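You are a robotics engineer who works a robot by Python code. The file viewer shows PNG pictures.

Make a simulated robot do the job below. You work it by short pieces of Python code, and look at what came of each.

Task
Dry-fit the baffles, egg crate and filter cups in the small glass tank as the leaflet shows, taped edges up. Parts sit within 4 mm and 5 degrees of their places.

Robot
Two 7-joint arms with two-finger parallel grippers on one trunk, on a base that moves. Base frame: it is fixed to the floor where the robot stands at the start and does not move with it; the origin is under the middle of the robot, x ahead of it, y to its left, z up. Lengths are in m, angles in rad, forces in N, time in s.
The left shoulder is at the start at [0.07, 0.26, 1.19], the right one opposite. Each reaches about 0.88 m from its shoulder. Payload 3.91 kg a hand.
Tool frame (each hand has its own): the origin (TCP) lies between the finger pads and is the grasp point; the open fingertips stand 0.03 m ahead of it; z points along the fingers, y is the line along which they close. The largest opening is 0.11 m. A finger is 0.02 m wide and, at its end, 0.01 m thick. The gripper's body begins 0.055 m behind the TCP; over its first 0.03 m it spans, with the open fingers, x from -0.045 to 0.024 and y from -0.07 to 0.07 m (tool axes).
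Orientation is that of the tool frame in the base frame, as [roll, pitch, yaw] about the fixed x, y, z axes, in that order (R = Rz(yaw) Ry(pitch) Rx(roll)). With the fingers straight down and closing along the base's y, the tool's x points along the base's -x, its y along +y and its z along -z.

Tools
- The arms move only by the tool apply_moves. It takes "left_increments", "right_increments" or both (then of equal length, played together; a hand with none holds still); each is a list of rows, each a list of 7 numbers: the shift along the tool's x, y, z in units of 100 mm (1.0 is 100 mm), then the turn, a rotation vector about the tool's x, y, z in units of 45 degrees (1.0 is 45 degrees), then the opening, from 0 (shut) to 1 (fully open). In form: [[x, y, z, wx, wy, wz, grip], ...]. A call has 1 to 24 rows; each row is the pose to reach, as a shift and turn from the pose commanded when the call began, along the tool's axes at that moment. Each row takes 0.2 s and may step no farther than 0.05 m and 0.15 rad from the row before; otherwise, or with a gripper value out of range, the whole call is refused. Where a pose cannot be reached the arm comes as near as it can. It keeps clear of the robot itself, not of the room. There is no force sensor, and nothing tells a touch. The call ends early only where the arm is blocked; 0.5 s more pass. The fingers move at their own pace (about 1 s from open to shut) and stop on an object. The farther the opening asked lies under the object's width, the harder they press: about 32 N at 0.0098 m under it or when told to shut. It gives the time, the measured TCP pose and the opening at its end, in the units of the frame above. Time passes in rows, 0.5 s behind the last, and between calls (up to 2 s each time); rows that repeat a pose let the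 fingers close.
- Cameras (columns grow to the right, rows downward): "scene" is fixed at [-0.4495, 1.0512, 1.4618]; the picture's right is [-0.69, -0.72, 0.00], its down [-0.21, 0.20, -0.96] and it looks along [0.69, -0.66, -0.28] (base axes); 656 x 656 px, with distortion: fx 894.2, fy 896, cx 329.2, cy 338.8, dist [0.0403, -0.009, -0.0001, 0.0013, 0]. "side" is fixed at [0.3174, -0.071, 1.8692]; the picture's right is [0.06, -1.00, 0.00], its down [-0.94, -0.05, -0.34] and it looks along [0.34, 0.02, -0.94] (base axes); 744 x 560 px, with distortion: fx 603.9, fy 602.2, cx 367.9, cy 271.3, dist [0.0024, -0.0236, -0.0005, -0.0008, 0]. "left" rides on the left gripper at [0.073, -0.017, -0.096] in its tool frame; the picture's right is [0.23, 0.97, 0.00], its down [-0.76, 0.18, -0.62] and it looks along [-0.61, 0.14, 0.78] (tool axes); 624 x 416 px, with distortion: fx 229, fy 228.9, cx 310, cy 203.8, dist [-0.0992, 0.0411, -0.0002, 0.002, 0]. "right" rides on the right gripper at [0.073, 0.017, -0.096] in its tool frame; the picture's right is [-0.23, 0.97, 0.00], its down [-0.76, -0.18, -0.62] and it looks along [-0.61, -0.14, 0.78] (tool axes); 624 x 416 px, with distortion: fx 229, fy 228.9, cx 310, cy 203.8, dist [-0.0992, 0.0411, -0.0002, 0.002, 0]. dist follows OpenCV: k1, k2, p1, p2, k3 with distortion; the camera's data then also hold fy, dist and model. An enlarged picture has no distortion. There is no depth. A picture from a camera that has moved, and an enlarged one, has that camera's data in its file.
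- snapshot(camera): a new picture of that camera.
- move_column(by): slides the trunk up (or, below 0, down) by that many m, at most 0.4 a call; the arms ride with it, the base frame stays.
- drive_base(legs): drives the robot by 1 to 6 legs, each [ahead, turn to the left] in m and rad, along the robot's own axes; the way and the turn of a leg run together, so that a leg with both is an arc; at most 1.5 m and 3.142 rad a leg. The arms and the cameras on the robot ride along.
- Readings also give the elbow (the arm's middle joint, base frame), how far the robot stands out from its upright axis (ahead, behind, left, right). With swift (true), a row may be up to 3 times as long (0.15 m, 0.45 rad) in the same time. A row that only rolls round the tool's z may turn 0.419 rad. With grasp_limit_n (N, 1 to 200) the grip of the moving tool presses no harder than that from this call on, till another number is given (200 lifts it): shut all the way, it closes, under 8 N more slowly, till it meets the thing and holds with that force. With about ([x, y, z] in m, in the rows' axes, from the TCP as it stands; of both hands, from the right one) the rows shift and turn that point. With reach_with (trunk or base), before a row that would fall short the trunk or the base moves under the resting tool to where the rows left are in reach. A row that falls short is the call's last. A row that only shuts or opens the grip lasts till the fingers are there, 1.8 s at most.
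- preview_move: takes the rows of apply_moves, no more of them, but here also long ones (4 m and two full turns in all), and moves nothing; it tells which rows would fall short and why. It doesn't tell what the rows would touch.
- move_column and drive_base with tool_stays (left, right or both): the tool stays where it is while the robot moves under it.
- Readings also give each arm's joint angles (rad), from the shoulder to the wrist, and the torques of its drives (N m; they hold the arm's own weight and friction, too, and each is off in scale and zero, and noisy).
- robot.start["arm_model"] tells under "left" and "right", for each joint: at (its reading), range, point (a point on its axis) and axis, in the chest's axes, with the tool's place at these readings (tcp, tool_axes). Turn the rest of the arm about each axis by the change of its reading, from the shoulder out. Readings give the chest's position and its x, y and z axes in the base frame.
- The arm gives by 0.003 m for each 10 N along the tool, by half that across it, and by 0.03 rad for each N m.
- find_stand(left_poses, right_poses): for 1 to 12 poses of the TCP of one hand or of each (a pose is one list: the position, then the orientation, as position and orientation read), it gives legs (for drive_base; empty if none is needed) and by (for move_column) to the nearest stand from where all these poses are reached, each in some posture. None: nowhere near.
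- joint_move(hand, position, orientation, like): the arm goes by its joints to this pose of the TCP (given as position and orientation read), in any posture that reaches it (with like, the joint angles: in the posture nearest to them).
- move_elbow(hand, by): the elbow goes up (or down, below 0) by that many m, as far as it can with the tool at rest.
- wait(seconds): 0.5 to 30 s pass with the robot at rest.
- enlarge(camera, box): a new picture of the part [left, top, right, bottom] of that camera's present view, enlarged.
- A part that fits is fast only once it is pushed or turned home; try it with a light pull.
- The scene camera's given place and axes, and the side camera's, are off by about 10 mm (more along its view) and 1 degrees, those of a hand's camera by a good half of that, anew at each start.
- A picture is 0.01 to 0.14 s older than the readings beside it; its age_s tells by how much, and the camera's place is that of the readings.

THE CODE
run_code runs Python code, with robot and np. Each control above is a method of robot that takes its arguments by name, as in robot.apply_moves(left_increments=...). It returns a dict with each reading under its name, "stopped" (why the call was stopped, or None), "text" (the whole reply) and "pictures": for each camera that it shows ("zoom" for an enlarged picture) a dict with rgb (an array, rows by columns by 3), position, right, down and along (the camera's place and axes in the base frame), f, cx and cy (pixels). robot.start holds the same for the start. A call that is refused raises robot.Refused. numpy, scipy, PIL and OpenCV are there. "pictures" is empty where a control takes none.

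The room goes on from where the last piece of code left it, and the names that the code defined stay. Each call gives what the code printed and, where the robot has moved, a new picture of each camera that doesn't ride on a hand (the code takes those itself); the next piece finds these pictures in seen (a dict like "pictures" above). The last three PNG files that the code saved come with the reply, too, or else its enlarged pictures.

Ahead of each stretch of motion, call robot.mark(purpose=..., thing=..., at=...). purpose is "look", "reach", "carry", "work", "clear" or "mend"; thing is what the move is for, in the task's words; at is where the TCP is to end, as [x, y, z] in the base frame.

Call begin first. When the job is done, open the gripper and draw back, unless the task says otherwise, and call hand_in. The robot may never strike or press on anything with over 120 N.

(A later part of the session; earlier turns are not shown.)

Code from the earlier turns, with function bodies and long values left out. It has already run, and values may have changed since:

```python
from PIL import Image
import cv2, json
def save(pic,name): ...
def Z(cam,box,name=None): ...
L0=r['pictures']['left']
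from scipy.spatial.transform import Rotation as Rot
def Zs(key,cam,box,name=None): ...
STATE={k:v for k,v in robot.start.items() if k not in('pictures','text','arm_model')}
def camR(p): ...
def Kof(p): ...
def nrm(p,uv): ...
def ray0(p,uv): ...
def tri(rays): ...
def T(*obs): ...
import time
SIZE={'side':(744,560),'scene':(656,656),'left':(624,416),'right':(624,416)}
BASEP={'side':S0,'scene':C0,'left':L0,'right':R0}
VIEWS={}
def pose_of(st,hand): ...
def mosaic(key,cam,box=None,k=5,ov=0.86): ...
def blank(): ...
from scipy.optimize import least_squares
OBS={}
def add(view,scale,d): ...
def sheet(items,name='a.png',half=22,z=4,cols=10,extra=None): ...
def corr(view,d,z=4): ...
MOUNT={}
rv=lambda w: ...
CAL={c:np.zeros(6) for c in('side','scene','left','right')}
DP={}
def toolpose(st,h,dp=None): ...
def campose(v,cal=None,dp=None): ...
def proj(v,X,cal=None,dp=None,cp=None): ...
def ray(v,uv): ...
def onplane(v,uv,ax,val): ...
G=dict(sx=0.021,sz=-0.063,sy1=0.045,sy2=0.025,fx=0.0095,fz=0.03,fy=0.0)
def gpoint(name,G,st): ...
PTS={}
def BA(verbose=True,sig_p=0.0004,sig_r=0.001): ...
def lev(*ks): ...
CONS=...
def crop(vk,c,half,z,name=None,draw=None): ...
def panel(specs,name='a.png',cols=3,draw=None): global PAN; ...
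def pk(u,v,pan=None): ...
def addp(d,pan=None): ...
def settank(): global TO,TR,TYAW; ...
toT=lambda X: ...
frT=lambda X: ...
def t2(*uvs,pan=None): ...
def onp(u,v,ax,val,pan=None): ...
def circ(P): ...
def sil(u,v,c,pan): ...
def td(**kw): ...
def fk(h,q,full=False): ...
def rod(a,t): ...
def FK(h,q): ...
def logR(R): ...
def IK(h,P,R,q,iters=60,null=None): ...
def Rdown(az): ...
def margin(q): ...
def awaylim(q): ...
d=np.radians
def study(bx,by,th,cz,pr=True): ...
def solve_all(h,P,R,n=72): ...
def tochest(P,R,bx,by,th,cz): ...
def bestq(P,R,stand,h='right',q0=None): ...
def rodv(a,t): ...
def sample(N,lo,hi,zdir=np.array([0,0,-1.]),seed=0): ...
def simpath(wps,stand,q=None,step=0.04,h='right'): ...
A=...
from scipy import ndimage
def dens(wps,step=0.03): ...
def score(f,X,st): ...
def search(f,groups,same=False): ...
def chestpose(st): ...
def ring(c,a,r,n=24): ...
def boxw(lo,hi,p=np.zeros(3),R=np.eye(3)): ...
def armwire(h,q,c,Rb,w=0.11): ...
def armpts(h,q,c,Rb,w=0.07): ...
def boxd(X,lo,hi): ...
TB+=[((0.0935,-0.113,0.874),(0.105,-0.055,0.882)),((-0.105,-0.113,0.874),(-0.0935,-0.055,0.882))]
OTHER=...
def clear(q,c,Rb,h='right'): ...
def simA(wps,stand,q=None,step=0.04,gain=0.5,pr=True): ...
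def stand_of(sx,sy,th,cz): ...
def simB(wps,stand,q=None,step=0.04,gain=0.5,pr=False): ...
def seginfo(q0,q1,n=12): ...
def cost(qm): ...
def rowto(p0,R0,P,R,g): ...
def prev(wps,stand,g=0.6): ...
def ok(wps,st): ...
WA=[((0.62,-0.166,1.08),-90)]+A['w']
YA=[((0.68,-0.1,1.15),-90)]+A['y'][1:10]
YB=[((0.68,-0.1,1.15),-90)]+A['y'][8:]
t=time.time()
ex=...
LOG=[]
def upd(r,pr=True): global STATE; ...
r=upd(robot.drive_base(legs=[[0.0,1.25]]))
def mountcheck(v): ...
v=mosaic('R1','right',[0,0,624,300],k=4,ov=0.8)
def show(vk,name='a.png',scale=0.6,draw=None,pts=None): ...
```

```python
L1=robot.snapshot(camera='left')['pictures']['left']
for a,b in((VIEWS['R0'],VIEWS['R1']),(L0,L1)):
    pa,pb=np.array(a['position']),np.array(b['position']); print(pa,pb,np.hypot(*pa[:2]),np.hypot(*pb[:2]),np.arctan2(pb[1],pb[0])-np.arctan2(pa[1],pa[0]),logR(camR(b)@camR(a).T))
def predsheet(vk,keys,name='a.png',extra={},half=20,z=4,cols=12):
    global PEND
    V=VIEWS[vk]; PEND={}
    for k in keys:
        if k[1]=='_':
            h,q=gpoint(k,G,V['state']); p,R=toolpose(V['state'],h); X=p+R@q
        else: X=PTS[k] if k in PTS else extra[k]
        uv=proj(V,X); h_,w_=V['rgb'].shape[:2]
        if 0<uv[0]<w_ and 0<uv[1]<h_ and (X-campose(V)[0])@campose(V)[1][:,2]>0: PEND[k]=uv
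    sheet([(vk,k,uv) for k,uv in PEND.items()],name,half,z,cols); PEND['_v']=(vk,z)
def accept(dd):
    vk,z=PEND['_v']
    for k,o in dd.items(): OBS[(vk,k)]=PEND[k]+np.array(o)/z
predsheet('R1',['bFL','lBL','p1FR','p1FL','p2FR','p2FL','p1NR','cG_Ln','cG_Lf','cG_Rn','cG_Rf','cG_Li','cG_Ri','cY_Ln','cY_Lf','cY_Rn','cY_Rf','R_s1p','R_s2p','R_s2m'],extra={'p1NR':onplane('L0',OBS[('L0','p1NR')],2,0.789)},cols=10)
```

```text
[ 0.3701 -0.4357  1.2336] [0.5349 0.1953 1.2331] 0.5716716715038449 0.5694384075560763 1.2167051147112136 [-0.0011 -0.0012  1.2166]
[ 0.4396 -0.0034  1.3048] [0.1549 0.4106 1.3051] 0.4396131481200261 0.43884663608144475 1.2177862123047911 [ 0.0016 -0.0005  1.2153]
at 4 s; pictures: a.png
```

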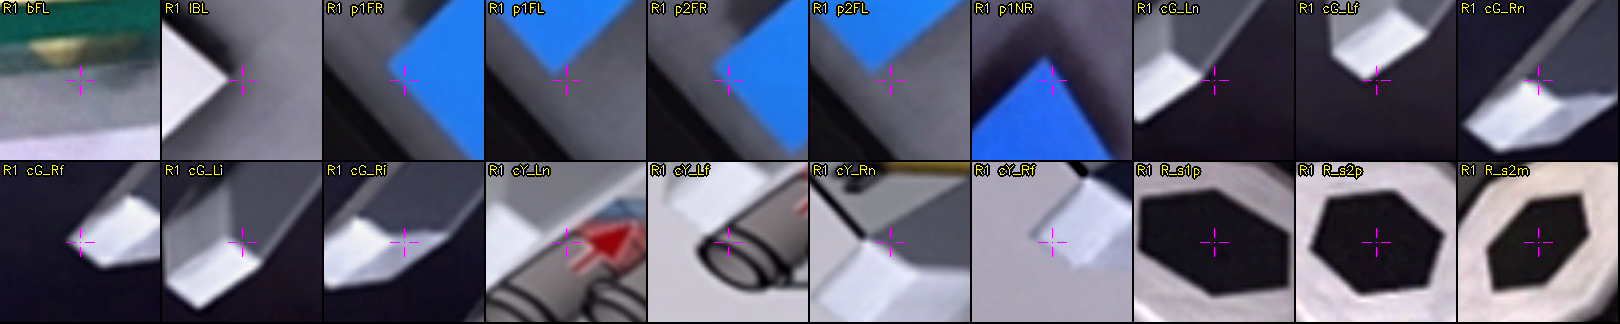

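```python
accept(dict(lBL=(-12,-3),p1FR=(-17,-15),p1FL=(-12,-5),p2FR=(-16,-13),p2FL=(-21,-10),p1NR=(-7,-25),cG_Ln=(-13,-3),cG_Lf=(-12,0),cG_Rn=(-15,0),cG_Rf=(-15,-2),cG_Li=(-10,-5),cG_Ri=(-13,0),cY_Rn=(-25,-3),cY_Rf=(-22,-5)))
for h,s in(('left',-1),('right',1)):
    new=np.array([0.0738,0.0174*s,-0.0957]); CAL[h][:3]+=MOUNT[h][0]-new; MOUNT[h]=(new,MOUNT[h][1])
CAMOBS={}
def regcam(v):
    h=v['cam']; R=camR(v)@MOUNT[h][1].T; CAMOBS[(v['state']['time_s'],h)]=(np.array(v['position'])-R@MOUNT[h][0],R)
for k in('L0','R0','R1'): regcam(VIEWS[k])
def meas(st,h):
    p,R=pose_of(st,h); c=CAMOBS.get((st['time_s'],h))
    if c is None: return p,R
    return (p+c[0])/2, rv(logR(c[1]@R.T)/2)@R
def toolpose(st,h,dp=None):
    p,R=meas(st,h); d_=(DP if dp is None else dp).get((st['time_s'],h))
    if d_ is None: return p,R
    return p+d_[:3], rv(d_[3:])@R
_mos=mosaic
def mosaic(key,cam,box=None,k=5,ov=0.86):
    v=_mos(key,cam,box,k,ov)
    if cam in('left','right'): regcam(v)
    return v
sd=BA(sig_p=0.0005,sig_r=0.0008); settank()
def tankwire():
    o=[]
    for a,b in((0.11,0.2405),(0.105,0.2355)): o.append(np.array([(a,b,1.018),(-a,b,1.018),(-a,-b,1.018),(a,-b,1.018),(a,b,1.018)]))
    for yc in(YC['Y'],YC['G'],YC['U']):
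        for sx in(1,-1):
            for sy in(1,-1):
                o.append(np.array([(sx*0.097,yc+sy*0.0092,0.789),(sx*0.097,yc+sy*0.0092,1.0025),(sx*0.105,yc+sy*0.0092,1.0025),(sx*0.105,yc+sy*0.0062,1.0025),(sx*0.097,yc+sy*0.0062,1.0025),(sx*0.097,yc+sy*0.0032,0.998),(sx*0.097,yc+sy*0.0032,0.789)]))
    for sx in(1,-1):
        o.append(np.array([(sx*0.0937,-0.1129,0.882),(sx*0.0937,-0.0551,0.882),(sx*0.105,-0.0551,0.882),(sx*0.105,-0.1129,0.882),(sx*0.0937,-0.1129,0.882)]))
        o.append(np.array([(sx*0.0937,0.1319,0.962),(sx*0.0937,0.2355,0.962),(sx*0.105,0.2355,0.962),(sx*0.105,0.1319,0.962),(sx*0.0937,0.1319,0.962)]))
    for s in(1,-1):
        a,b=YC['Y']+s*0.03,YC['Y']+s*0.042; o.append(np.array([(0.08,a,0.789),(0.08,b,0.789),(-0.08,b,0.789),(-0.08,a,0.789),(0.08,a,0.789)]))
    out=[]
    for s in o:
        s=np.concatenate([np.linspace(a,b,6)[:-1] for a,b in zip(s[:-1],s[1:])]+[s[-1:]]); out.append(frT(s)+[0,0,TZ])
    return out
def tankfit():
    global YC,TZ
    settank(); TZ=np.mean([PTS[k][2] for k in('tFL','tFR','tNL','tNR')])-1.018
    YC={'Y':np.mean([toT(PTS[k])[1] for k in('cY_Ln','cY_Rn','cY_Lf','cY_Rf')]),'G':np.mean([toT(PTS[k])[1] for k in('cG_Ln','cG_Rn','cG_Lf','cG_Rf')]),'U':np.mean([toT(PTS[k])[1] for k in('cU_Ln','cU_Lf')])-0.0092}
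    print(YC,TZ)
tankfit()
for k in('tFL','tFR','tNL','tNR','p1FR','p1FL','p2FR','p2FL','p1NR','cY_Lf','cG_Lf'): print(k,toT(PTS[k]))
crop('R1',(1000,480),(600,480),1.3,'a.png',draw=tankwire());
```

```text
rms 0.544424858332157 big: []
side [ 0.0046  0.0036 -0.0188 -0.005   0.0027 -0.007 ] sd [0.0012 0.0008 0.0014 0.0014 0.0009 0.0011]
scene [-0.0105  0.0108  0.0006 -0.0126 -0.0046 -0.0098] sd [0.0025 0.002  0.002  0.0011 0.0014 0.0009]
left [ 0.0025 -0.0023  0.0064 -0.0068 -0.0132 -0.0001] sd [0.0006 0.0001 0.0013 0.0014 0.0012 0.001 ]
right [ 0.0003 -0.002  -0.0007 -0.002  -0.0062 -0.0097] sd [0.0006 0.0001 0.0013 0.0014 0.0013 0.0009]
{'sx': np.float64(0.0233), 'sz': np.float64(-0.0635), 'sy1': np.float64(0.0459), 'sy2': np.float64(0.0252), 'fx': np.float64(0.0097), 'fz': np.float64(0.0297), 'fy': np.float64(0.0003)}
(0.0, 'left') [-0.0002 -0.0003  0.0008 -0.     -0.0001  0.0001]
(0.0, 'right') [ 0.      0.0002 -0.0005 -0.0004  0.0004 -0.    ]
(3.9, 'right') [ 0.0002  0.     -0.0001  0.0004 -0.      0.0001]
tank centre [0.6954 0.2862 0.    ] yaw 0.004355985224901281
tank centre [0.6954 0.2862 0.    ] yaw 0.004355985224901281
{'Y': np.float64(-0.12202341163625616), 'G': np.float64(-0.04589815601510406), 'U': np.float64(0.12256638805420943)} 0.0005562279099224909
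tFL [0.1101 0.2408 1.0184]
tFR [ 0.1099 -0.2403  1.0186]
tNL [-0.1101  0.2401  1.0186]
tNR [-0.1099 -0.2406  1.0185]
p1FR [ 0.0799 -0.1639  0.7898]
p1FL [ 0.0795 -0.1521  0.7901]
p2FR [ 0.0799 -0.0915  0.7898]
p2FL [ 0.0794 -0.08    0.79  ]
p1NR [-0.0807 -0.1642  0.7909]
cY_Lf [ 0.1051 -0.1128  1.0036]
cG_Lf [ 0.105  -0.0368  1.0037]
at 4 s; pictures: a.png
```

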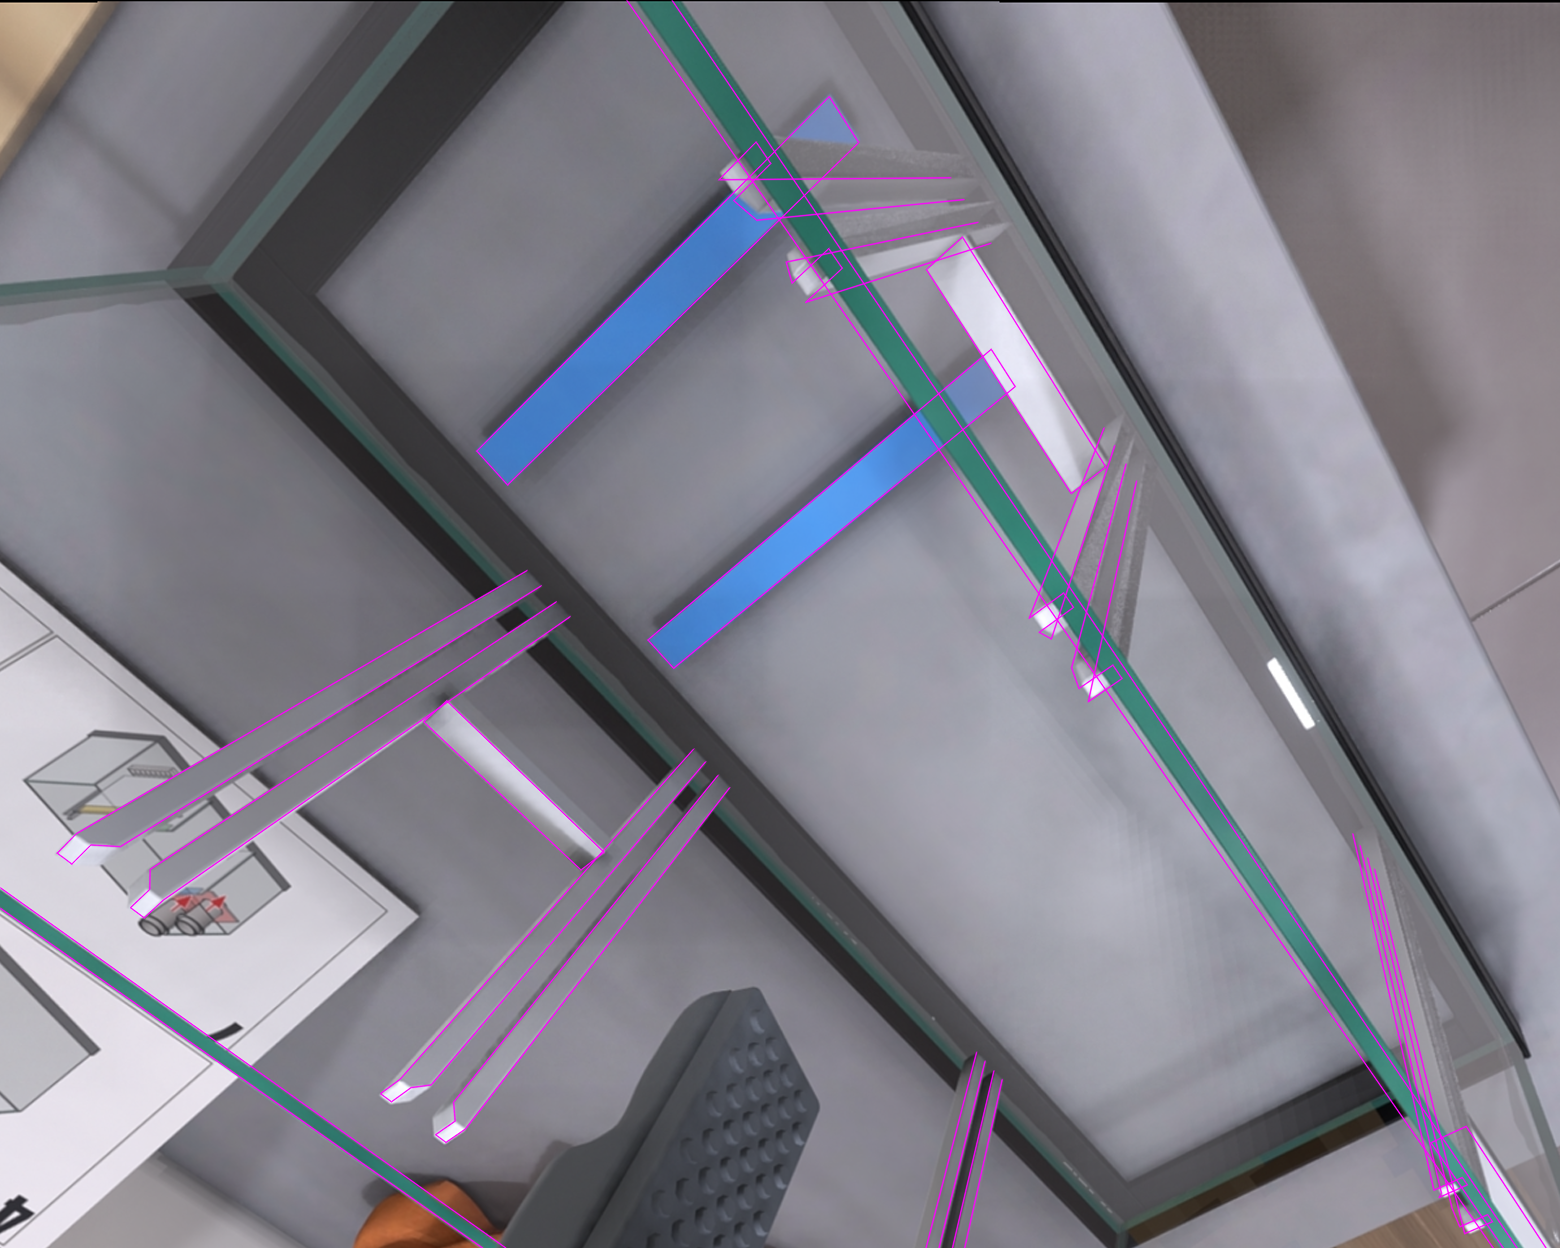

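```python
def edgefit(vk,A,B,inside,chan,search=10,n=40,minstr=4,tol=0.8):
    """edge between 3D points A,B; 'inside' is a 3D direction toward the side where chan is high"""
    V=VIEWS[vk]; h,w=V['rgb'].shape[:2]; o,Rc=campose(V)
    X=np.linspace(A,B,400); X=X[(X-o)@Rc[:,2]>0.03]
    if len(X)<5: return None
    uv=proj(V,X); m=(uv[:,0]>25)&(uv[:,0]<w-25)&(uv[:,1]>25)&(uv[:,1]<h-25); X=X[m]; uv=uv[m]
    if len(X)<5: return None
    t=uv[-1]-uv[0]; L=np.linalg.norm(t); t/=L; nn=np.array([-t[1],t[0]])
    mid=X[len(X)//2]
    if (proj(V,mid+1e-3*np.asarray(inside))-proj(V,mid))@nn<0: nn=-nn
    s=np.arange(-search,search+0.01,0.25); al=np.linspace(0,L,n); offs=[];pos=[]
    for a in al:
        g=uv[0]+(a+np.arange(-3,4))[:,None,None]*t+s[None,:,None]*nn
        im=cv2.remap(V['rgb'],g[...,0].astype(np.float32),g[...,1].astype(np.float32),cv2.INTER_LINEAR).astype(float).mean(0)
        pr=ndimage.gaussian_filter1d(chan(im),4,order=1)*4; i=pr.argmax()
        if pr[i]>minstr and 2<i<len(s)-3: offs.append(s[i]); pos.append(a)
    if len(offs)<6: return None
    offs=np.array(offs);pos=np.array(pos); best=None
    for i in range(len(pos)):
        for j in range(i+3,len(pos)):
            k=(offs[j]-offs[i])/(pos[j]-pos[i])
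            if abs(k)>0.04: continue
            inl=np.abs(offs-offs[i]-k*(pos-pos[i]))<tol
            if best is None or inl.sum()>best.sum(): best=inl
    if best is None or best.sum()<6: return None
    c=np.polyfit(pos[best],offs[best],1); aa=np.percentile(pos[best],[10,90])
    return [uv[0]+a*t+np.polyval(c,a)*nn for a in aa],np.polyval(c,aa),int(best.sum())
green=lambda im:(im[:,1]+0.4*im[:,2]-1.4*im[:,0])
LOBS={}
RIM={'N':('tNR','tNL',np.array([1,0,0.])),'F':('tFR','tFL',np.array([-1,0,0.])),'R':('tNR','tFR',np.array([0,1,0.])),'L':('tNL','tFL',np.array([0,-1,0.]))}
G['th']=0.005
def rimobs(vk,which='NFRL',search=12,pr=True):
    for e in which:
        a,b,dv=RIM[e]; dv=TR@dv
        for io,off,ins in(('o',0,dv),('i',1,-dv)):
            r=edgefit(vk,PTS[a]+off*G['th']*dv,PTS[b]+off*G['th']*dv,ins,green,search)
            if r and r[2]>=10:
                LOBS[(vk,e,io)]=r[0]
                if pr: print(vk,e,io,np.round(r[1],1),r[2],end=' | ')
    if pr: print()
rimobs('R1','NF'); rimobs('S0','NFL',5); rimobs('L0','NR',5)
import inspect
def BA(verbose=True,sig_p=0.0005,sig_r=0.0008):
    from scipy.sparse import lil_matrix
    cnt={}
    for (v,k) in OBS: cnt.setdefault(k,[]).append(v)
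    names=[k for k,vs in cnt.items() if k[1]!='_' and len(vs)>=2]
    for k in names:
        if k not in PTS: PTS[k]=tri([ray(v,OBS[(v,k)]) for v in cnt[k]])[0]
    dk=set()
    for (v,k) in list(OBS)+[(l[0],'xx') for l in LOBS]:
        V=VIEWS[v]
        if V['cam'] in('left','right'): dk.add((V['state']['time_s'],V['cam']))
        if k[1]=='_': dk.add((V['state']['time_s'],{'L':'left','R':'right'}[k[0]]))
    dk=sorted(dk); gk=list(G); ck=list(CAL)
    x0=np.concatenate([CAL[c] for c in ck]+[[G[g] for g in gk]]+[DP.get(k,np.zeros(6)) for k in dk]+[PTS[k] for k in names])
    def unpack(x):
        cal={c:x[6*i:6*i+6] for i,c in enumerate(ck)}; i=24
        g={k:x[i+j] for j,k in enumerate(gk)}; i+=len(gk)
        dp={k:x[i+6*j:i+6*j+6] for j,k in enumerate(dk)}; i+=6*len(dk)
        return cal,g,dp,{k:x[i+3*j:i+3*j+3] for j,k in enumerate(names)}
    byv={}
    for v,k in OBS:
        if k[1]=='_' or k in names: byv.setdefault(v,[]).append(k)
    use=[(v,k) for v in byv for k in byv[v]]
    def sg(v,k):
        if k[1]=='_' and VIEWS[v]['cam'] in('left','right'): return 4.0 if k[2]=='f' else 1.5
        return 1.0
    U={v:np.array([OBS[(v,k)] for k in ks]) for v,ks in byv.items()}; SG={v:np.array([sg(v,k) for k in ks])[:,None] for v,ks in byv.items()}
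    allv=set(byv)|{l[0] for l in LOBS}; cache={}
    def cp(v,cal,dp):
        V=VIEWS[v]; key=(v,cal[V['cam']].tobytes(),dp.get((V['state']['time_s'],V['cam']),np.zeros(1)).tobytes())
        if key not in cache: cache[key]=campose(V,cal,dp)
        return cache[key]
    def tpz(st,h,dp):
        key=(st['time_s'],h,dp[(st['time_s'],h)].tobytes())
        if key not in cache: cache[key]=toolpose(st,h,dp)
        return cache[key]
    def res(x):
        cal,g,dp,P=unpack(x); r=[]; CP={v:cp(v,cal,dp) for v in allv}
        for v,ks in byv.items():
            V=VIEWS[v]; X=[]
            for k in ks:
                if k[1]=='_':
                    h,q=gpoint(k,g,V['state']); p,R=tpz(V['state'],h,dp); X.append(p+R@q)
                else: X.append(P[k])
            r.append(((proj(V,np.array(X),cp=CP[v])-U[v])/SG[v]).ravel())
        for (v,e,io),uvs in LOBS.items():
            a,b,dv=RIM[e]; o,R=CP[v]; V=VIEWS[v]; off=(TR@dv)*g['th']*(io=='i')
            A_=(P[a]+off-o)@R; B_=(P[b]+off-o)@R; l=np.array([A_[1]*B_[2]-A_[2]*B_[1],A_[2]*B_[0]-A_[0]*B_[2],A_[0]*B_[1]-A_[1]*B_[0]]); l/=np.hypot(l[0],l[1])
            r.append([(l[0]*(u[0]-V['cx'])+l[1]*(u[1]-V['cy'])+l[2]*V['f'])/0.7 for u in uvs])
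        for c in ck:
            s=(0.012,0.017) if c in('side','scene') else (0.005,0.009)
            r+= [cal[c][:3]/s[0],cal[c][3:]/s[1]]
        for k in dk: r+=[dp[k][:3]/sig_p,dp[k][3:]/sig_r]
        r.append([(g['fx']-0.0095)/0.001,(g['fz']-0.03)/0.0005,g['fy']/0.0005,(g['th']-0.005)/0.001])
        for f in CONS: r.append(np.atleast_1d(f(P)))
        return np.concatenate(r)
    s=least_squares(res,x0,loss='soft_l1',f_scale=2.0,x_scale=0.001,max_nfev=25)
    cal,g,dp,P=unpack(s.x); CAL.update(cal); G.update(g); DP.update(dp); PTS.update(P)
    rr=res(s.x); r=rr[:2*len(use)].reshape(-1,2); rl=rr[2*len(use):2*len(use)+2*len(LOBS)].reshape(-1,2)
    cov=np.linalg.pinv(s.jac.T@s.jac); sd=unpack(np.sqrt(np.diag(cov)))
    print('rms %.2f'%np.sqrt((r**2).mean()),'big:',[(u,np.round(e,1).tolist()) for u,e in list(zip(use,r))+list(zip(LOBS,rl)) if np.linalg.norm(e)>2.8])
    if verbose:
        print('right',CAL['right'],'sd',sd[0]['right']); print({k:round(float(v),4) for k,v in G.items()})
        for k in dk[-5:]: print(k,DP[k])
    return sd
def rect(P):
    a,b,c,e=[P[k][:2] for k in('tFL','tFR','tNR','tNL')]
    return np.r_[(a+c-b-e)/0.0002,(np.linalg.norm(a-c)-np.linalg.norm(b-e))/0.0002]
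CONS.append(rect)
t=time.time(); sd=BA(); tankfit(); print(time.time()-t)
for k in('tFL','tFR','tNL','tNR','p1FR','p1NR','cY_Lf','cG_Lf'): print(k,toT(PTS[k]))
```

```text
R1 N o [-5.5 -3.8] 36 | R1 N i [6.2 4.2] 35 | R1 F o [-0.4 -0.4] 28 | R1 F i [1.6 1. ] 28 | 
S0 N o [-0.8 -0.7] 22 | S0 N i [1.5 1.1] 22 | S0 F o [-0.5 -0.3] 40 | S0 F i [1.1 0.6] 38 | S0 L o [-0.5 -0.3] 40 | S0 L i [0.8 0.4] 36 | 
L0 N o [-0.6 -1. ] 38 | L0 N i [1.5 1.1] 36 | L0 R o [0.7 0.3] 40 | L0 R i [-0.2  0.4] 38 | 
rms 0.56 big: []
right [ 0.0005 -0.002  -0.0008 -0.0018 -0.0055 -0.0096] sd [0.0006 0.0001 0.001  0.0012 0.0011 0.0009]
{'sx': 0.0235, 'sz': -0.0636, 'sy1': 0.0458, 'sy2': 0.0252, 'fx': 0.0097, 'fz': 0.0299, 'fy': 0.0004, 'th': 0.0048}
(0.0, 'left') [-0.0006 -0.0004  0.001   0.     -0.0001  0.0002]
(0.0, 'right') [ 0.0001  0.0003 -0.0004 -0.0005  0.0002  0.0002]
(3.9, 'right') [ 0.0005  0.0001 -0.0003  0.0003  0.0003 -0.0002]
tank centre [0.6944 0.286  0.    ] yaw 0.005339535659868657
{'Y': np.float64(-0.12201042872274864), 'G': np.float64(-0.0460686334206271), 'U': np.float64(0.12224164783570225)} 0.0011676610545980903
2.881030321121216
tFL [0.11   0.2402 1.0192]
tFR [ 0.11   -0.2402  1.0192]
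tNL [-0.11    0.2402  1.0192]
tNR [-0.11   -0.2402  1.0192]
p1FR [ 0.08   -0.1637  0.7906]
p1NR [-0.08  -0.164  0.791]
cY_Lf [ 0.105  -0.1129  1.0043]
cG_Lf [ 0.105  -0.037   1.0044]
at 4 s; pictures: none, as the robot has not moved
```

```python
from scipy.spatial.transform import Slerp
def asR(a): return Rdown(d(a)) if np.isscalar(a) else np.asarray(a)
def azof(R): return np.degrees(np.arctan2(R[1,0],R[0,0]))
p_,R_=toolpose(STATE,'right'); CMD=[p_.copy(),R_.copy(),1.0]
def build(wps,vmax=0.047,wmax=0.14,vend=0.008,acc=0.014,v0=0.016):
    """wps: list of dict(P,R,g,r(blend radius),v(max step on the leg to it)) in commanded space -> list of (P,R,g)"""
    W=[dict(P=CMD[0],R=CMD[1],g=CMD[2])]+wps
    P=np.array([w['P'] for w in W],float); rots=Rot.from_matrix([w['R'] for w in W]); gs=np.array([w['g'] for w in W],float); n=len(W)-1
    L=np.maximum(np.linalg.norm(np.diff(P,axis=0),axis=1),1e-6)
    u=np.linspace(0,n,400*n+1); lin=lambda u:np.array([np.interp(u,np.arange(n+1),P[:,k]) for k in range(3)]).T
    X=lin(u); sl=Slerp(np.arange(n+1),rots)
    for i in range(1,n):
        r=min(W[i].get('r',0.04),0.5*L[i-1] if i>1 else 0.95*L[i-1],0.5*L[i] if i<n-1 else 0.95*L[i])
        if r<=1e-4: continue
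        a,b=i-r/L[i-1],i+r/L[i]; m=(u>=a)&(u<=b); t=np.where(u[m]<i,0.5*(u[m]-a)/(i-a),0.5+0.5*(u[m]-i)/(b-i))[:,None]
        A_,B_=lin(np.array([a]))[0],lin(np.array([b]))[0]; X[m]=(1-t)**2*A_+2*t*(1-t)*P[i]+t*t*B_
    RR=sl(u); ds=np.linalg.norm(np.diff(X,axis=0),axis=1); da=(RR[1:]*RR[:-1].inv()).magnitude()
    dm=np.maximum(np.maximum(ds,da*vmax/wmax),1e-9); S=np.r_[0,np.cumsum(dm)]
    lim=np.array([min(vmax,W[min(int(x)+1,n)].get('v',vmax)) for x in u]); lim[0]=min(lim[0],v0); lim[-1]=min(lim[-1],vend)
    for i in range(1,len(u)): lim[i]=min(lim[i],np.sqrt(lim[i-1]**2+2*acc*dm[i-1]))
    for i in range(len(u)-2,-1,-1): lim[i]=min(lim[i],np.sqrt(lim[i+1]**2+2*acc*0.7*dm[i]))
    Tm=np.r_[0,np.cumsum(dm/(0.5*(lim[1:]+lim[:-1])))]; N=max(1,int(np.ceil(Tm[-1]-1e-6)))
    uu=np.interp(np.arange(1,N+1)*Tm[-1]/N,Tm,u); uu[-1]=n
    return [(np.array([np.interp(x,u,X[:,k]) for k in range(3)]),sl(x).as_matrix(),float(np.interp(x,np.arange(n+1),gs))) for x in uu]
def WP(P,R,w=None,r=0.04,v=0.047): return dict(P=np.array(P,float),R=asR(R),g=None if w is None else w/0.11,r=r,v=v)
def prep(wps,comp=True,**kw):
    pa,Ra=toolpose(STATE,'right'); dp=CMD[0]-pa if comp else np.zeros(3); dR=CMD[1]@Ra.T if comp else np.eye(3)
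    g=CMD[2]; out=[]
    for w in wps:
        w=dict(w); w['P']=w['P']+dp; w['R']=dR@w['R']; g=g if w['g'] is None else w['g']; w['g']=g; out.append(w)
    return build(out,**kw)
def rowsof(path): return [[float(x) for x in rowto(CMD[0],CMD[1],P,R,min(1,max(0,g)))] for P,R,g in path]
def check(path,held=None,prv=True):
    c,Rb=chestpose(STATE); q=np.array(STATE['right_joint angles']); worst=(9,); wh=(9,)
    for P,R,g in path:
        q,e=IK('right',Rb.T@(P-c),Rb.T@R,q,10,lambda q:0.2*awaylim(q)); cl=clear(q,c,Rb)
        if cl[0]<worst[0]: worst=cl+(np.round(P,3).tolist(),)
        w=g*0.11 if held is None else 0.06
        X=np.concatenate(boxw((-0.01,-w/2-0.012,-0.055),(0.01,w/2+0.012,0.03),P,R))
        if held is not None: X=np.r_[X,held@R.T+P]
        m=min([(boxd(toT(X),*b).min(),'tank') for b in TB]+[(boxd(X,*b).min(),n) for n,b in OTHER.items()])
        if m[0]<wh[0]: wh=(round(float(m[0]),4),m[1],np.round(P,3).tolist())
    print('rows',len(path),'arm',worst,'fingers/load',wh,'q',np.round(q,2))
    if prv:
        pp=path if len(path)<=24 else [path[int(i)] for i in np.round(np.linspace(0,len(path)-1,24))]
        s=robot.preview_move(right_increments=rowsof(pp))['text']; print(s); return s.startswith('every row')
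def run(path,**kw):
    global CMD
    nch=int(np.ceil(len(path)/24)); sz=int(np.ceil(len(path)/nch))
    for i in range(0,len(path),sz):
        ch=path[i:i+sz]; r=upd(robot.apply_moves(right_increments=rowsof(ch),**kw))
        p,R=pose_of(STATE,'right'); CMD=[ch[-1][0].copy(),ch[-1][1].copy(),min(1,max(0,ch[-1][2]))]
        print('   actual-cmd',np.round((p-CMD[0])*1000,1),'mm',np.round(logR(R@CMD[1].T)*1000,1),'mrad')
        if r['stopped'] or np.linalg.norm(p-CMD[0])>0.006 or 'short' in r['text'] or 'block' in r['text']:
            print(r['text']); break
    return r
def rectfit(pre,ks=('FL','FR','NL','NR')):
    FL,FR,NL,NR=[PTS[pre+k] for k in ks]; c=(FL+FR+NL+NR)/4; l=(FR-FL+NR-NL)/2; w=(FL-NL+FR-NR)/2
    return c,l,w
c,l,w=rectfit('w1'); print(c,np.linalg.norm(l),np.linalg.norm(w),np.degrees(np.arctan2(l[1],l[0])),PTS['bNL'])
az=np.degrees(np.arctan2(l[1],l[0])); g1=c-0.02*l/np.linalg.norm(l)
path=prep([WP((0.67,0.03,1.10),-100,0.09,r=0.1),WP((g1[0]+0.01,g1[1],1.02),az,0.075,r=0.07),WP((g1[0],g1[1],0.865),az,0.075)])
check(path)
```

```text
[ 0.6022 -0.1822  0.7966] 0.13633130554092845 0.05193690558912592 -89.61346789951384 [ 0.5618 -0.0056  0.7875]
rows 16 arm (0.033, 'body', 'cupN', [0.602, -0.162, 0.865]) fingers/load (0.0453, 'tank', [0.654, 0.001, 1.085]) q [ 1.08  2.23 -1.81  2.14 -0.89 -0.06  1.06]
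every row is in reach
at 4 s; pictures: scene, side
```

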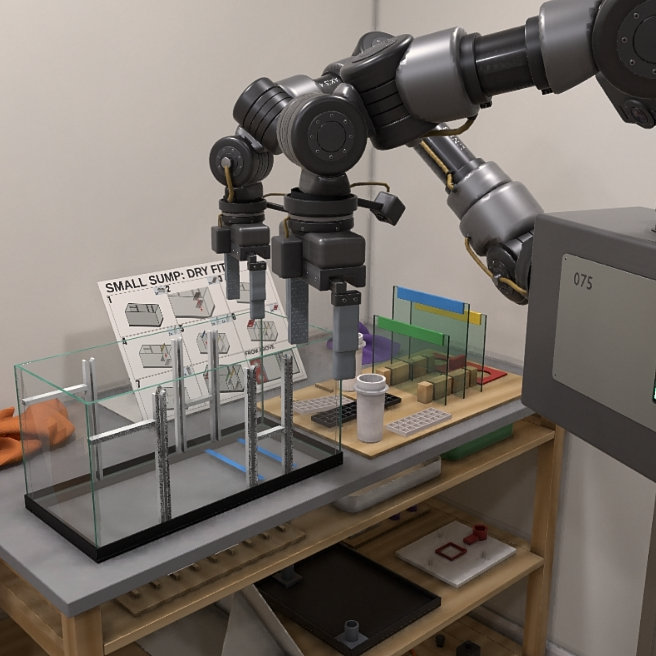

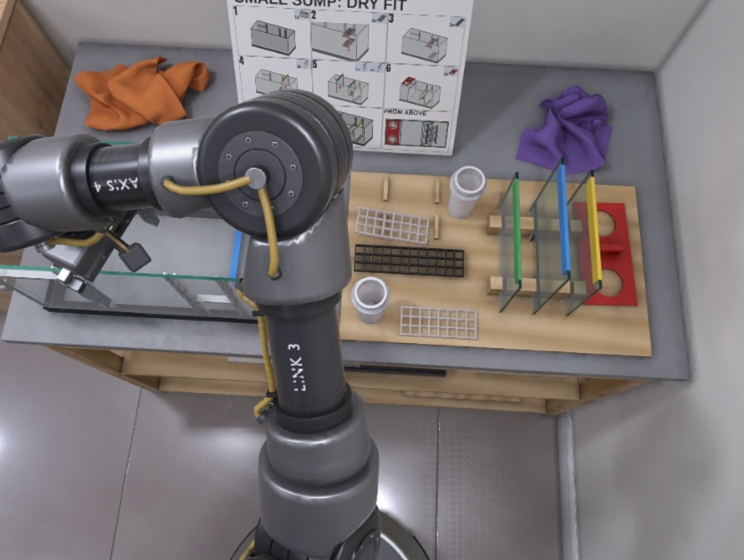

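```python
robot.mark(purpose='reach',thing='first white egg crate',at=[float(g1[0]),float(g1[1]),0.819])
r=run(path)
v=mosaic('R2','right',[60,0,564,300],k=3,ov=0.8); print(mountcheck(v))
show('R2','a.png',0.6,pts=[k for k in PTS if k[0] in 'wkb'])
```

```text
t 7.6 stopped None p [ 0.6019 -0.1618  0.8632] az -89.78 z [ 0.0026  0.001  -1.    ] w 0.0751 q [1.042, 2.224, -1.812, 2.143, -0.836, -0.068, 1.065] base [-0.0023, -0.0032, 1.214] [0.0005, -0.0001, 1.1897]
   actual-cmd [-0.2  0.4 -1.8] mm [ 1.  -2.6 -3. ] mrad
(array([ 0.0735,  0.0163, -0.0972]), array([-0.0001, -0.0006, -0.0015]))
at 8 s; pictures: scene, side, a.png
```

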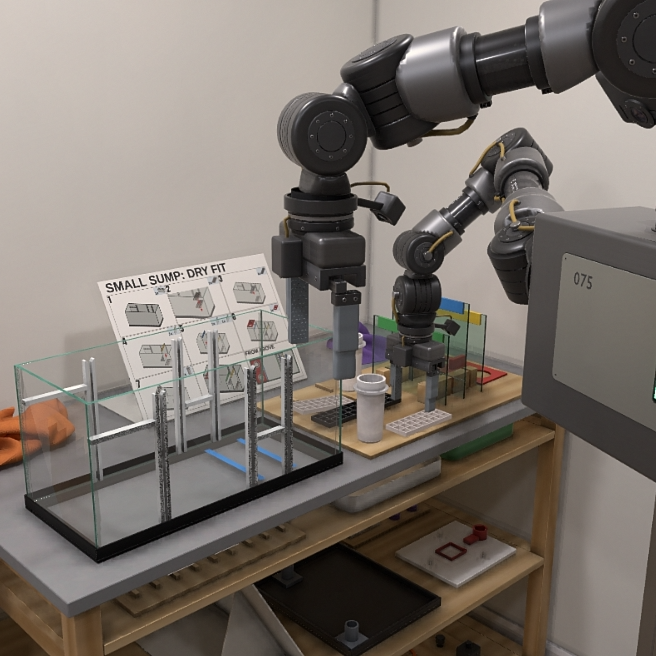

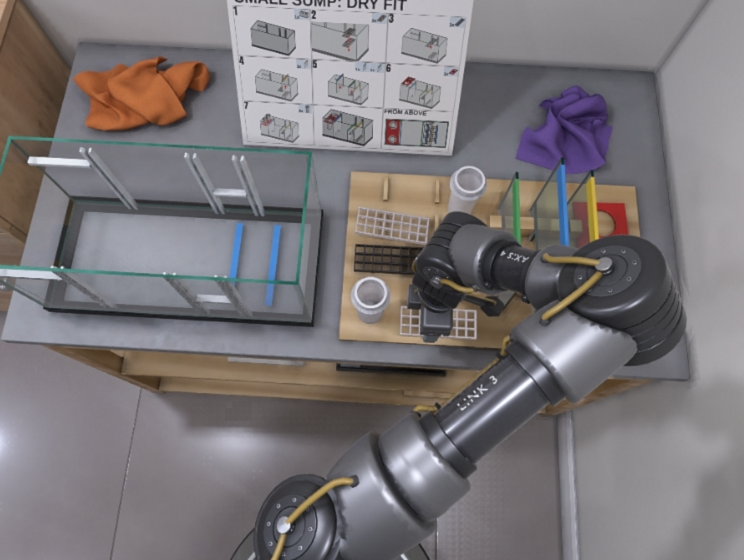

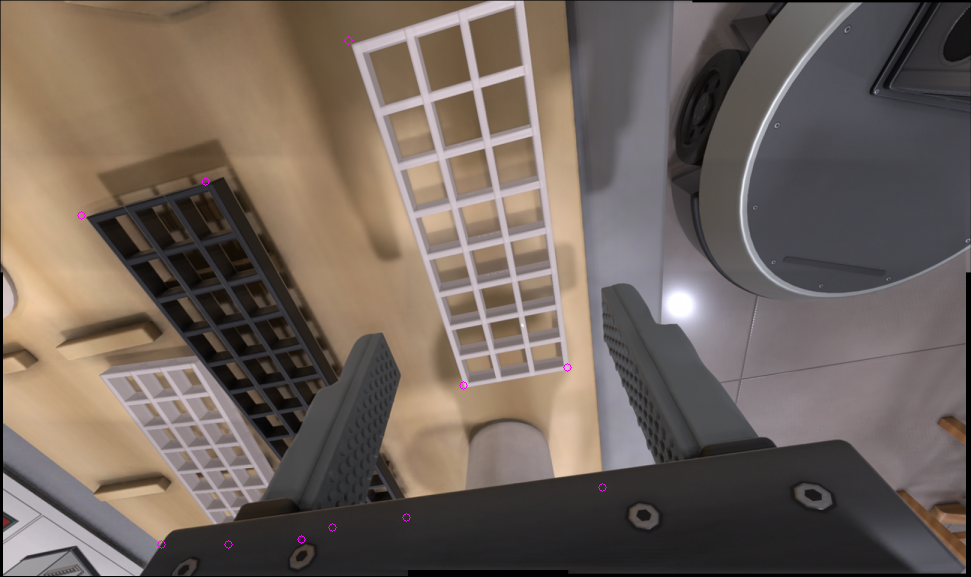

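```python
v=mosaic('S2','side',[150,130,500,350],k=5)
OBS[('R2','w2FR')]=np.array((102,374))/0.6; OBS[('R2','w2NR')]=np.array((192,360))/0.6
ex={k:tri([ray('R2',OBS[('R2',k)]),ray('S0',OBS[('S0',k)])])[0] for k in('w2FR','w2NR')}; del OBS[('R2','w2FR')],OBS[('R2','w2NR')]
predsheet('R2',['w1FR','w1FL','w1NL','kFR','kNR','w2FR','w2NR','R_fpm','R_fmm','R_fpp','R_fmp'],'a.png',extra=ex,half=27,z=3,cols=11); PA=dict(PEND)
ex2={'p1NL':frT([-0.08,-0.152,0.791]),'p2NR':frT([-0.08,-0.092,0.791])}
predsheet('S2',['tNR','tFR','p1FR','p1FL','p2FR','p2FL','p1NR','bNL','w1FL','w1NL','w1NR'],'b.png',extra=ex2,cols=11); PB=dict(PEND)
```

```text
at 8 s; pictures: a.png, b.png
```

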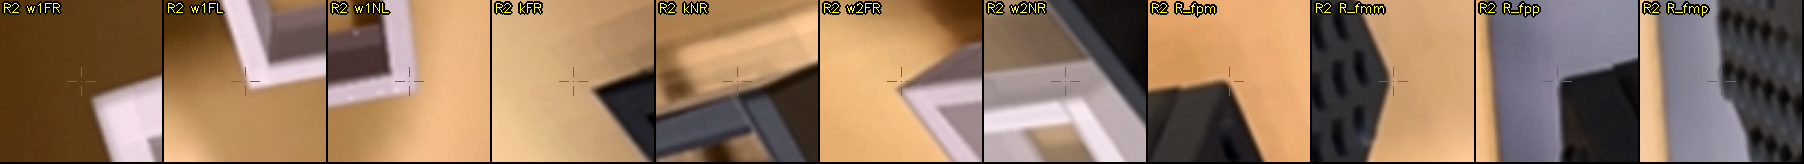

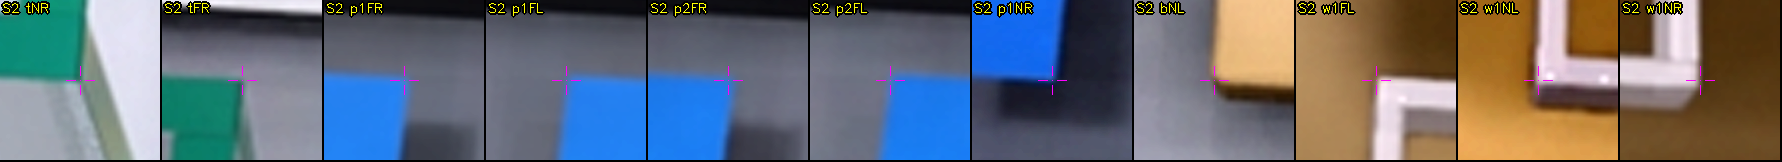

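```python
PEND=PA; accept(dict(w1FR=(10,18),w1FL=(6,8),w1NL=(8,12),kFR=(20,9),kNR=(3,15),w2FR=(-2,8),w2NR=(2,16)))
PEND=PB; accept(dict(tNR=(0,0),tFR=(-1,-3),p1FR=(5,1),p1FL=(1,-2),p2FR=(5,1),p2FL=(1,-3),p1NR=(5,0),bNL=(0,3)))
rimobs('S2','NFR',5)
sd=BA(); tankfit()
for pre in('w1','w2','k'):
    c,l,w=rectfit(pre); print(pre,c,'len %.4f wid %.4f az %.2f'%(np.linalg.norm(l),np.linalg.norm(w),np.degrees(np.arctan2(l[1],l[0]))),l,w)
print('board',PTS['bNL'][2],'floor',PTS['p1FR'][2]); print(toolpose(STATE,'right'))
for k in('w2FL','w2FR','w2NL','w2NR'): print(k,PTS[k],sd[3][k])
```

```text
S2 N o [-0.3 -0.1] 40 | S2 N i [0.1 0.1] 36 | S2 F o [0.1 0.2] 40 | S2 F i [-0.2  0. ] 39 | S2 R o [0.5 0.4] 40 | S2 R i [-0.8 -0.6] 38 | 
rms 0.56 big: []
right [ 0.0007 -0.002  -0.0012 -0.0013 -0.0056 -0.0096] sd [0.0005 0.0001 0.0009 0.0011 0.0011 0.0009]
{'sx': 0.0237, 'sz': -0.064, 'sy1': 0.0459, 'sy2': 0.0252, 'fx': 0.0097, 'fz': 0.0299, 'fy': 0.0006, 'th': 0.0048}
(0.0, 'left') [-0.0005 -0.0004  0.001   0.0001 -0.0001  0.0002]
(0.0, 'right') [ 0.0001  0.0006 -0.0003 -0.0004  0.0001  0.0004]
(3.9, 'right') [ 0.0004  0.0002 -0.0003  0.0003  0.0003 -0.0002]
(7.6, 'right') [-0.     -0.0004 -0.0001 -0.0001 -0.0002 -0.0001]
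tank centre [0.6939 0.2858 0.    ] yaw 0.005191747247351518
{'Y': np.float64(-0.12196801623549568), 'G': np.float64(-0.04609128569521285), 'U': np.float64(0.12209459313860972)} 0.0017426421693911287
w1 [ 0.6017 -0.182   0.7975] len 0.1362 wid 0.0520 az -89.59 [ 0.001  -0.1362 -0.    ] [ 0.052   0.0004 -0.0001]
w2 [ 0.7841 -0.0904  0.804 ] len 0.1359 wid 0.0514 az -93.20 [-0.0075 -0.1349 -0.0144] [ 0.0513 -0.0034 -0.    ]
k [ 0.715  -0.1245  0.806 ] len 0.2025 wid 0.0515 az -89.59 [ 0.0015 -0.2025 -0.0001] [ 0.0515  0.0005 -0.0001]
board 0.7882966300008963 floor 0.7912494312036498
(array([ 0.6024, -0.1621,  0.8639]), array([[ 0.0041, -1.    ,  0.0035],
       [-1.    , -0.0041,  0.0008],
       [-0.0008, -0.0035, -1.    ]]))
w2FL [ 0.8138 -0.0248  0.8112] [0.0008 0.0006 0.0013]
w2FR [ 0.8056 -0.1595  0.7967] [0.0008 0.0006 0.0012]
w2NL [ 0.7619 -0.0211  0.8111] [0.0006 0.0006 0.0012]
w2NR [ 0.755  -0.1563  0.7968] [0.0008 0.0006 0.0013]
at 8 s; pictures: none, as the robot has not moved
```

```python
def zoomv(key,cam,box):
    p=Z(cam,box); p['cam']=cam; p['state']=dict(STATE); p['key']=key; VIEWS[key]=p
    if cam in('left','right'): regcam(p)
    return p
def zoomat(key,cam,X,k=6):
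    bp=dict(BASEP[cam]); bp['cam']=cam; bp['state']=STATE
    o,R=campose(bp); q=(np.array(X)-o)@R
    uv=cv2.projectPoints(q[None],np.zeros(3),np.zeros(3),Kof(bp),np.array(bp['dist'],float))[0].ravel(); W,H=SIZE[cam]
    x0=int(np.clip(uv[0]-W/k/2,0,W-W/k)); y0=int(np.clip(uv[1]-H/k/2,0,H-H/k))
    return zoomv(key,cam,[x0,y0,int(x0+W/k),int(y0+H/k)])
def fingerwire(st=None,h='right'):
    st=st or STATE; P,R=toolpose(st,h); w=st[h+'_width']; o=[]
    for sg in(-1,1): o+=boxw((-0.01,sg*w/2,0.002),(0.01,sg*(w/2+0.01),0.03),P,R)
    return o
zoomat('C2','scene',toolpose(STATE,'right')[0]+[0,0,-0.0])
p,R=toolpose(STATE,'right')
crop('C2',p+[0,0,0.0],(200,280),2,'a.png',draw=fingerwire()+[np.array([PTS['w1'+k] for k in('FL','FR','NR','NL','FL')])]);
```

```text
at 8 s; pictures: a.png
```

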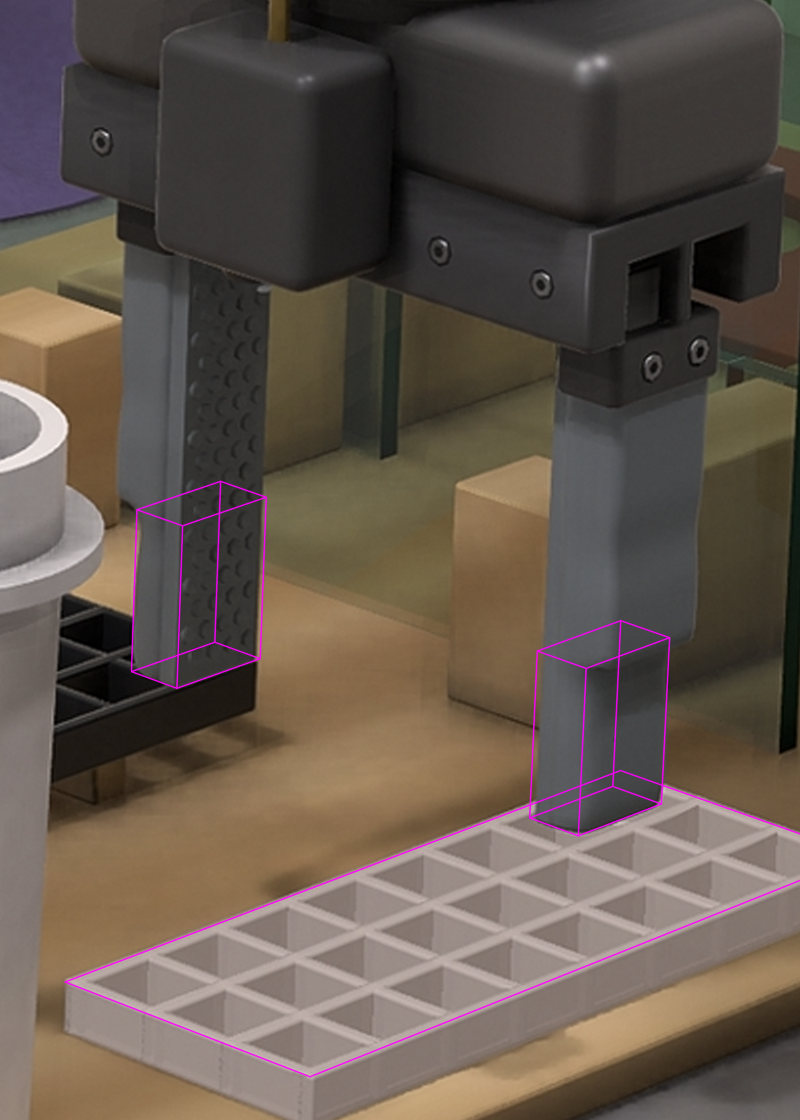

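```python
c,l,w=rectfit('w1'); az=np.degrees(np.arctan2(l[1],l[0])); g1=c-0.02*l/np.linalg.norm(l); g1[2]=PTS['bNL'][2]+0.0315
path=prep([WP(g1,az,0.068,v=0.02)],vend=0.005)
path+=[(path[-1][0],path[-1][1],0.0)]
r=run(path,grasp_limit_n=20)
print(g1)
v=mosaic('R3','right',[160,0,464,300],k=3,ov=0.8)
def cratewire(c,Rm,L=0.136,W=0.052,H=0.009): return boxw((-L/2,-W/2,0),(L/2,W/2,H),c,Rm)   # c = centre of top face, axes like the tool's (z down)
show('R3','a.png',0.8,draw=cratewire(c,Rdown(d(az)))+fingerwire())
```

```text
t 10.2 stopped None p [ 0.6012 -0.1612  0.8203] az -89.27 z [-0.0046 -0.0031 -1.    ] w 0.052 q [1.105, 2.143, -1.963, 2.082, -0.763, -0.126, 1.035] base [-0.0023, -0.0032, 1.214] [0.0009, -0.0003, 1.1873]
   actual-cmd [-0.1  0.9 -0.6] mm [-2.2  1.1  3. ] mrad
[ 0.6016 -0.162   0.8198]
at 10 s; pictures: scene, side, a.png
```

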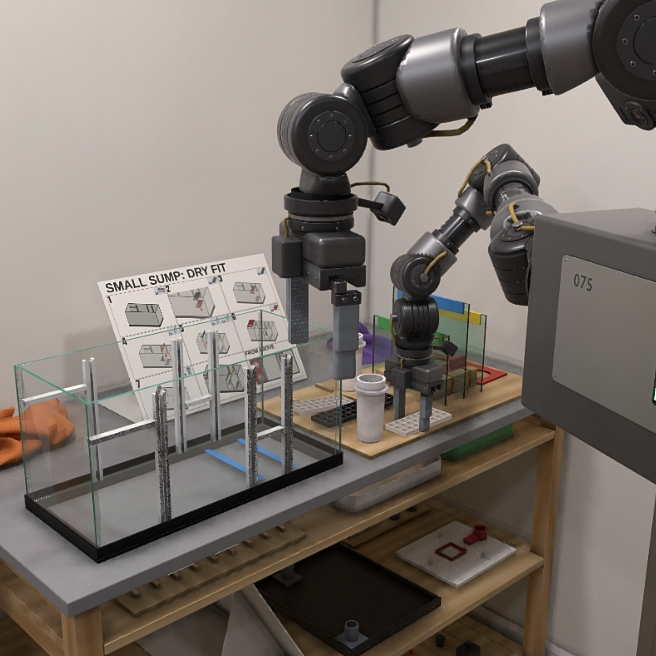

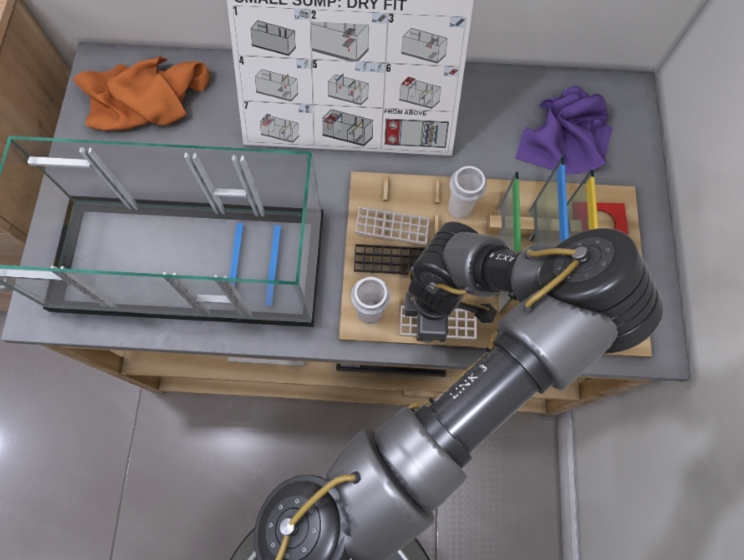

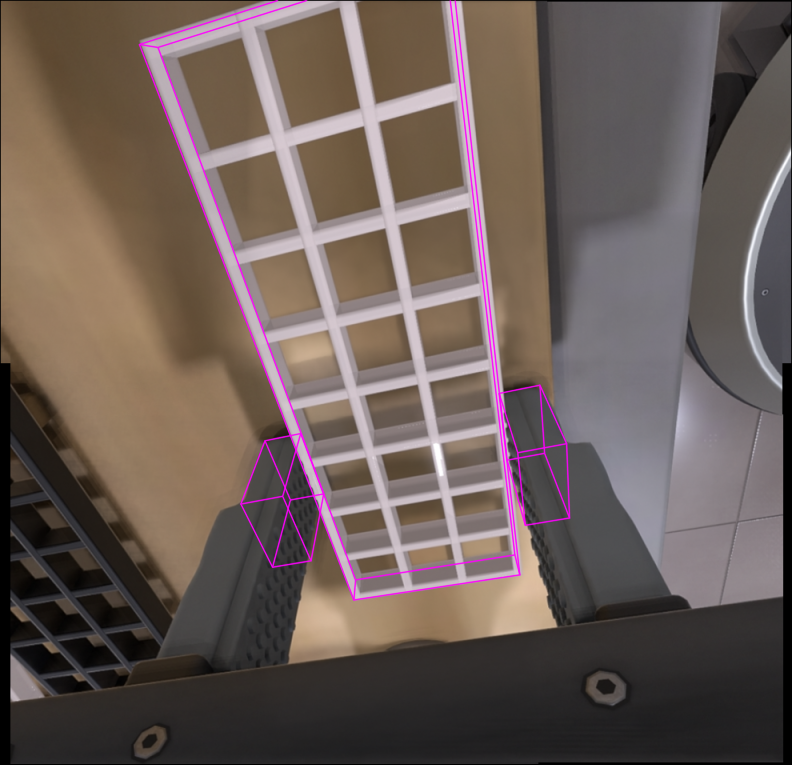

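```python
def hold(c,Rm):
    global HELD
    p,R=toolpose(STATE,'right'); HELD=(R.T@(c-p),R.T@Rm); print('held',HELD[0],logR(HELD[1]))
def toolfor(c,Rm):
    R=Rm@HELD[1].T; return np.asarray(c)-R@HELD[0],R
def heldpose(st=None):
    p,R=toolpose(st or STATE,'right'); return p+R@HELD[0],R@HELD[1]
def heldpts(wire): return np.concatenate(wire(HELD[0],HELD[1]))
hold(c,Rdown(d(az)))
BIAS=np.array([0,0,0.001])
def prep(wps,comp=False,**kw):
    pa,Ra=toolpose(STATE,'right'); dp=CMD[0]-pa if comp else BIAS; dR=CMD[1]@Ra.T if comp=='rot' else np.eye(3)
    g=CMD[2]; out=[]
    for w in wps:
        w=dict(w); w['P']=w['P']+dp; w['R']=dR@w['R']; g=g if w['g'] is None else w['g']; w['g']=g; out.append(w)
    return build(out,**kw)
FLOOR=PTS['p1FR'][2]-0.0003
# keep the clearance model at the refitted heights
def settb():
    global TB
    z=TZ; TB=[((0.105,-0.24,0.776),(0.11,0.24,1.018+z)),((-0.11,-0.24,0.776),(-0.105,0.24,1.018+z)),((-0.11,-0.24,0.776),(0.11,-0.235,1.018+z)),((-0.11,0.235,0.776),(0.11,0.24,1.018+z))]
    for y in YC.values(): TB+=[((0.097,y-0.0092,0.789),(0.105,y+0.0092,1.003+z)),((-0.105,y-0.0092,0.789),(-0.097,y+0.0092,1.003+z))]
    TB+=[((0.0935,-0.113,0.874),(0.105,-0.055,0.882+z)),((-0.105,-0.113,0.874),(-0.0935,-0.055,0.882+z))]
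settb()
Pw,Rw=toolfor(frT([0,YC['Y'],FLOOR+0.009]),Rdown(TYAW)); Rw=Rdown(d(azof(Rw))); print(Pw,azof(Rw))
p0=CMD[0]
path=prep([WP((p0[0]+0.003,p0[1],0.96),az,r=0.05),WP((0.675,-0.09,1.09),-55,r=0.06),WP((Pw[0],Pw[1],1.10),Rw,r=0.045),WP(Pw+[0,0,0.015],Rw,v=0.04)])
check(path,heldpts(cratewire))
```

```text
held [ 0.0209 -0.0004  0.0234] [ 0.0046 -0.0031  0.0061]
[0.6736 0.1633 0.8232] 0.6445436801225217
rows 23 arm (0.016, 'cam', 'tank', [0.674, 0.163, 0.874]) fingers/load (0.0245, 'cupN', [0.604, -0.162, 0.925]) q [-0.87  2.09  0.04  1.8  -0.65  0.14  0.18]
every row is in reach
at 10 s; pictures: scene, side
```

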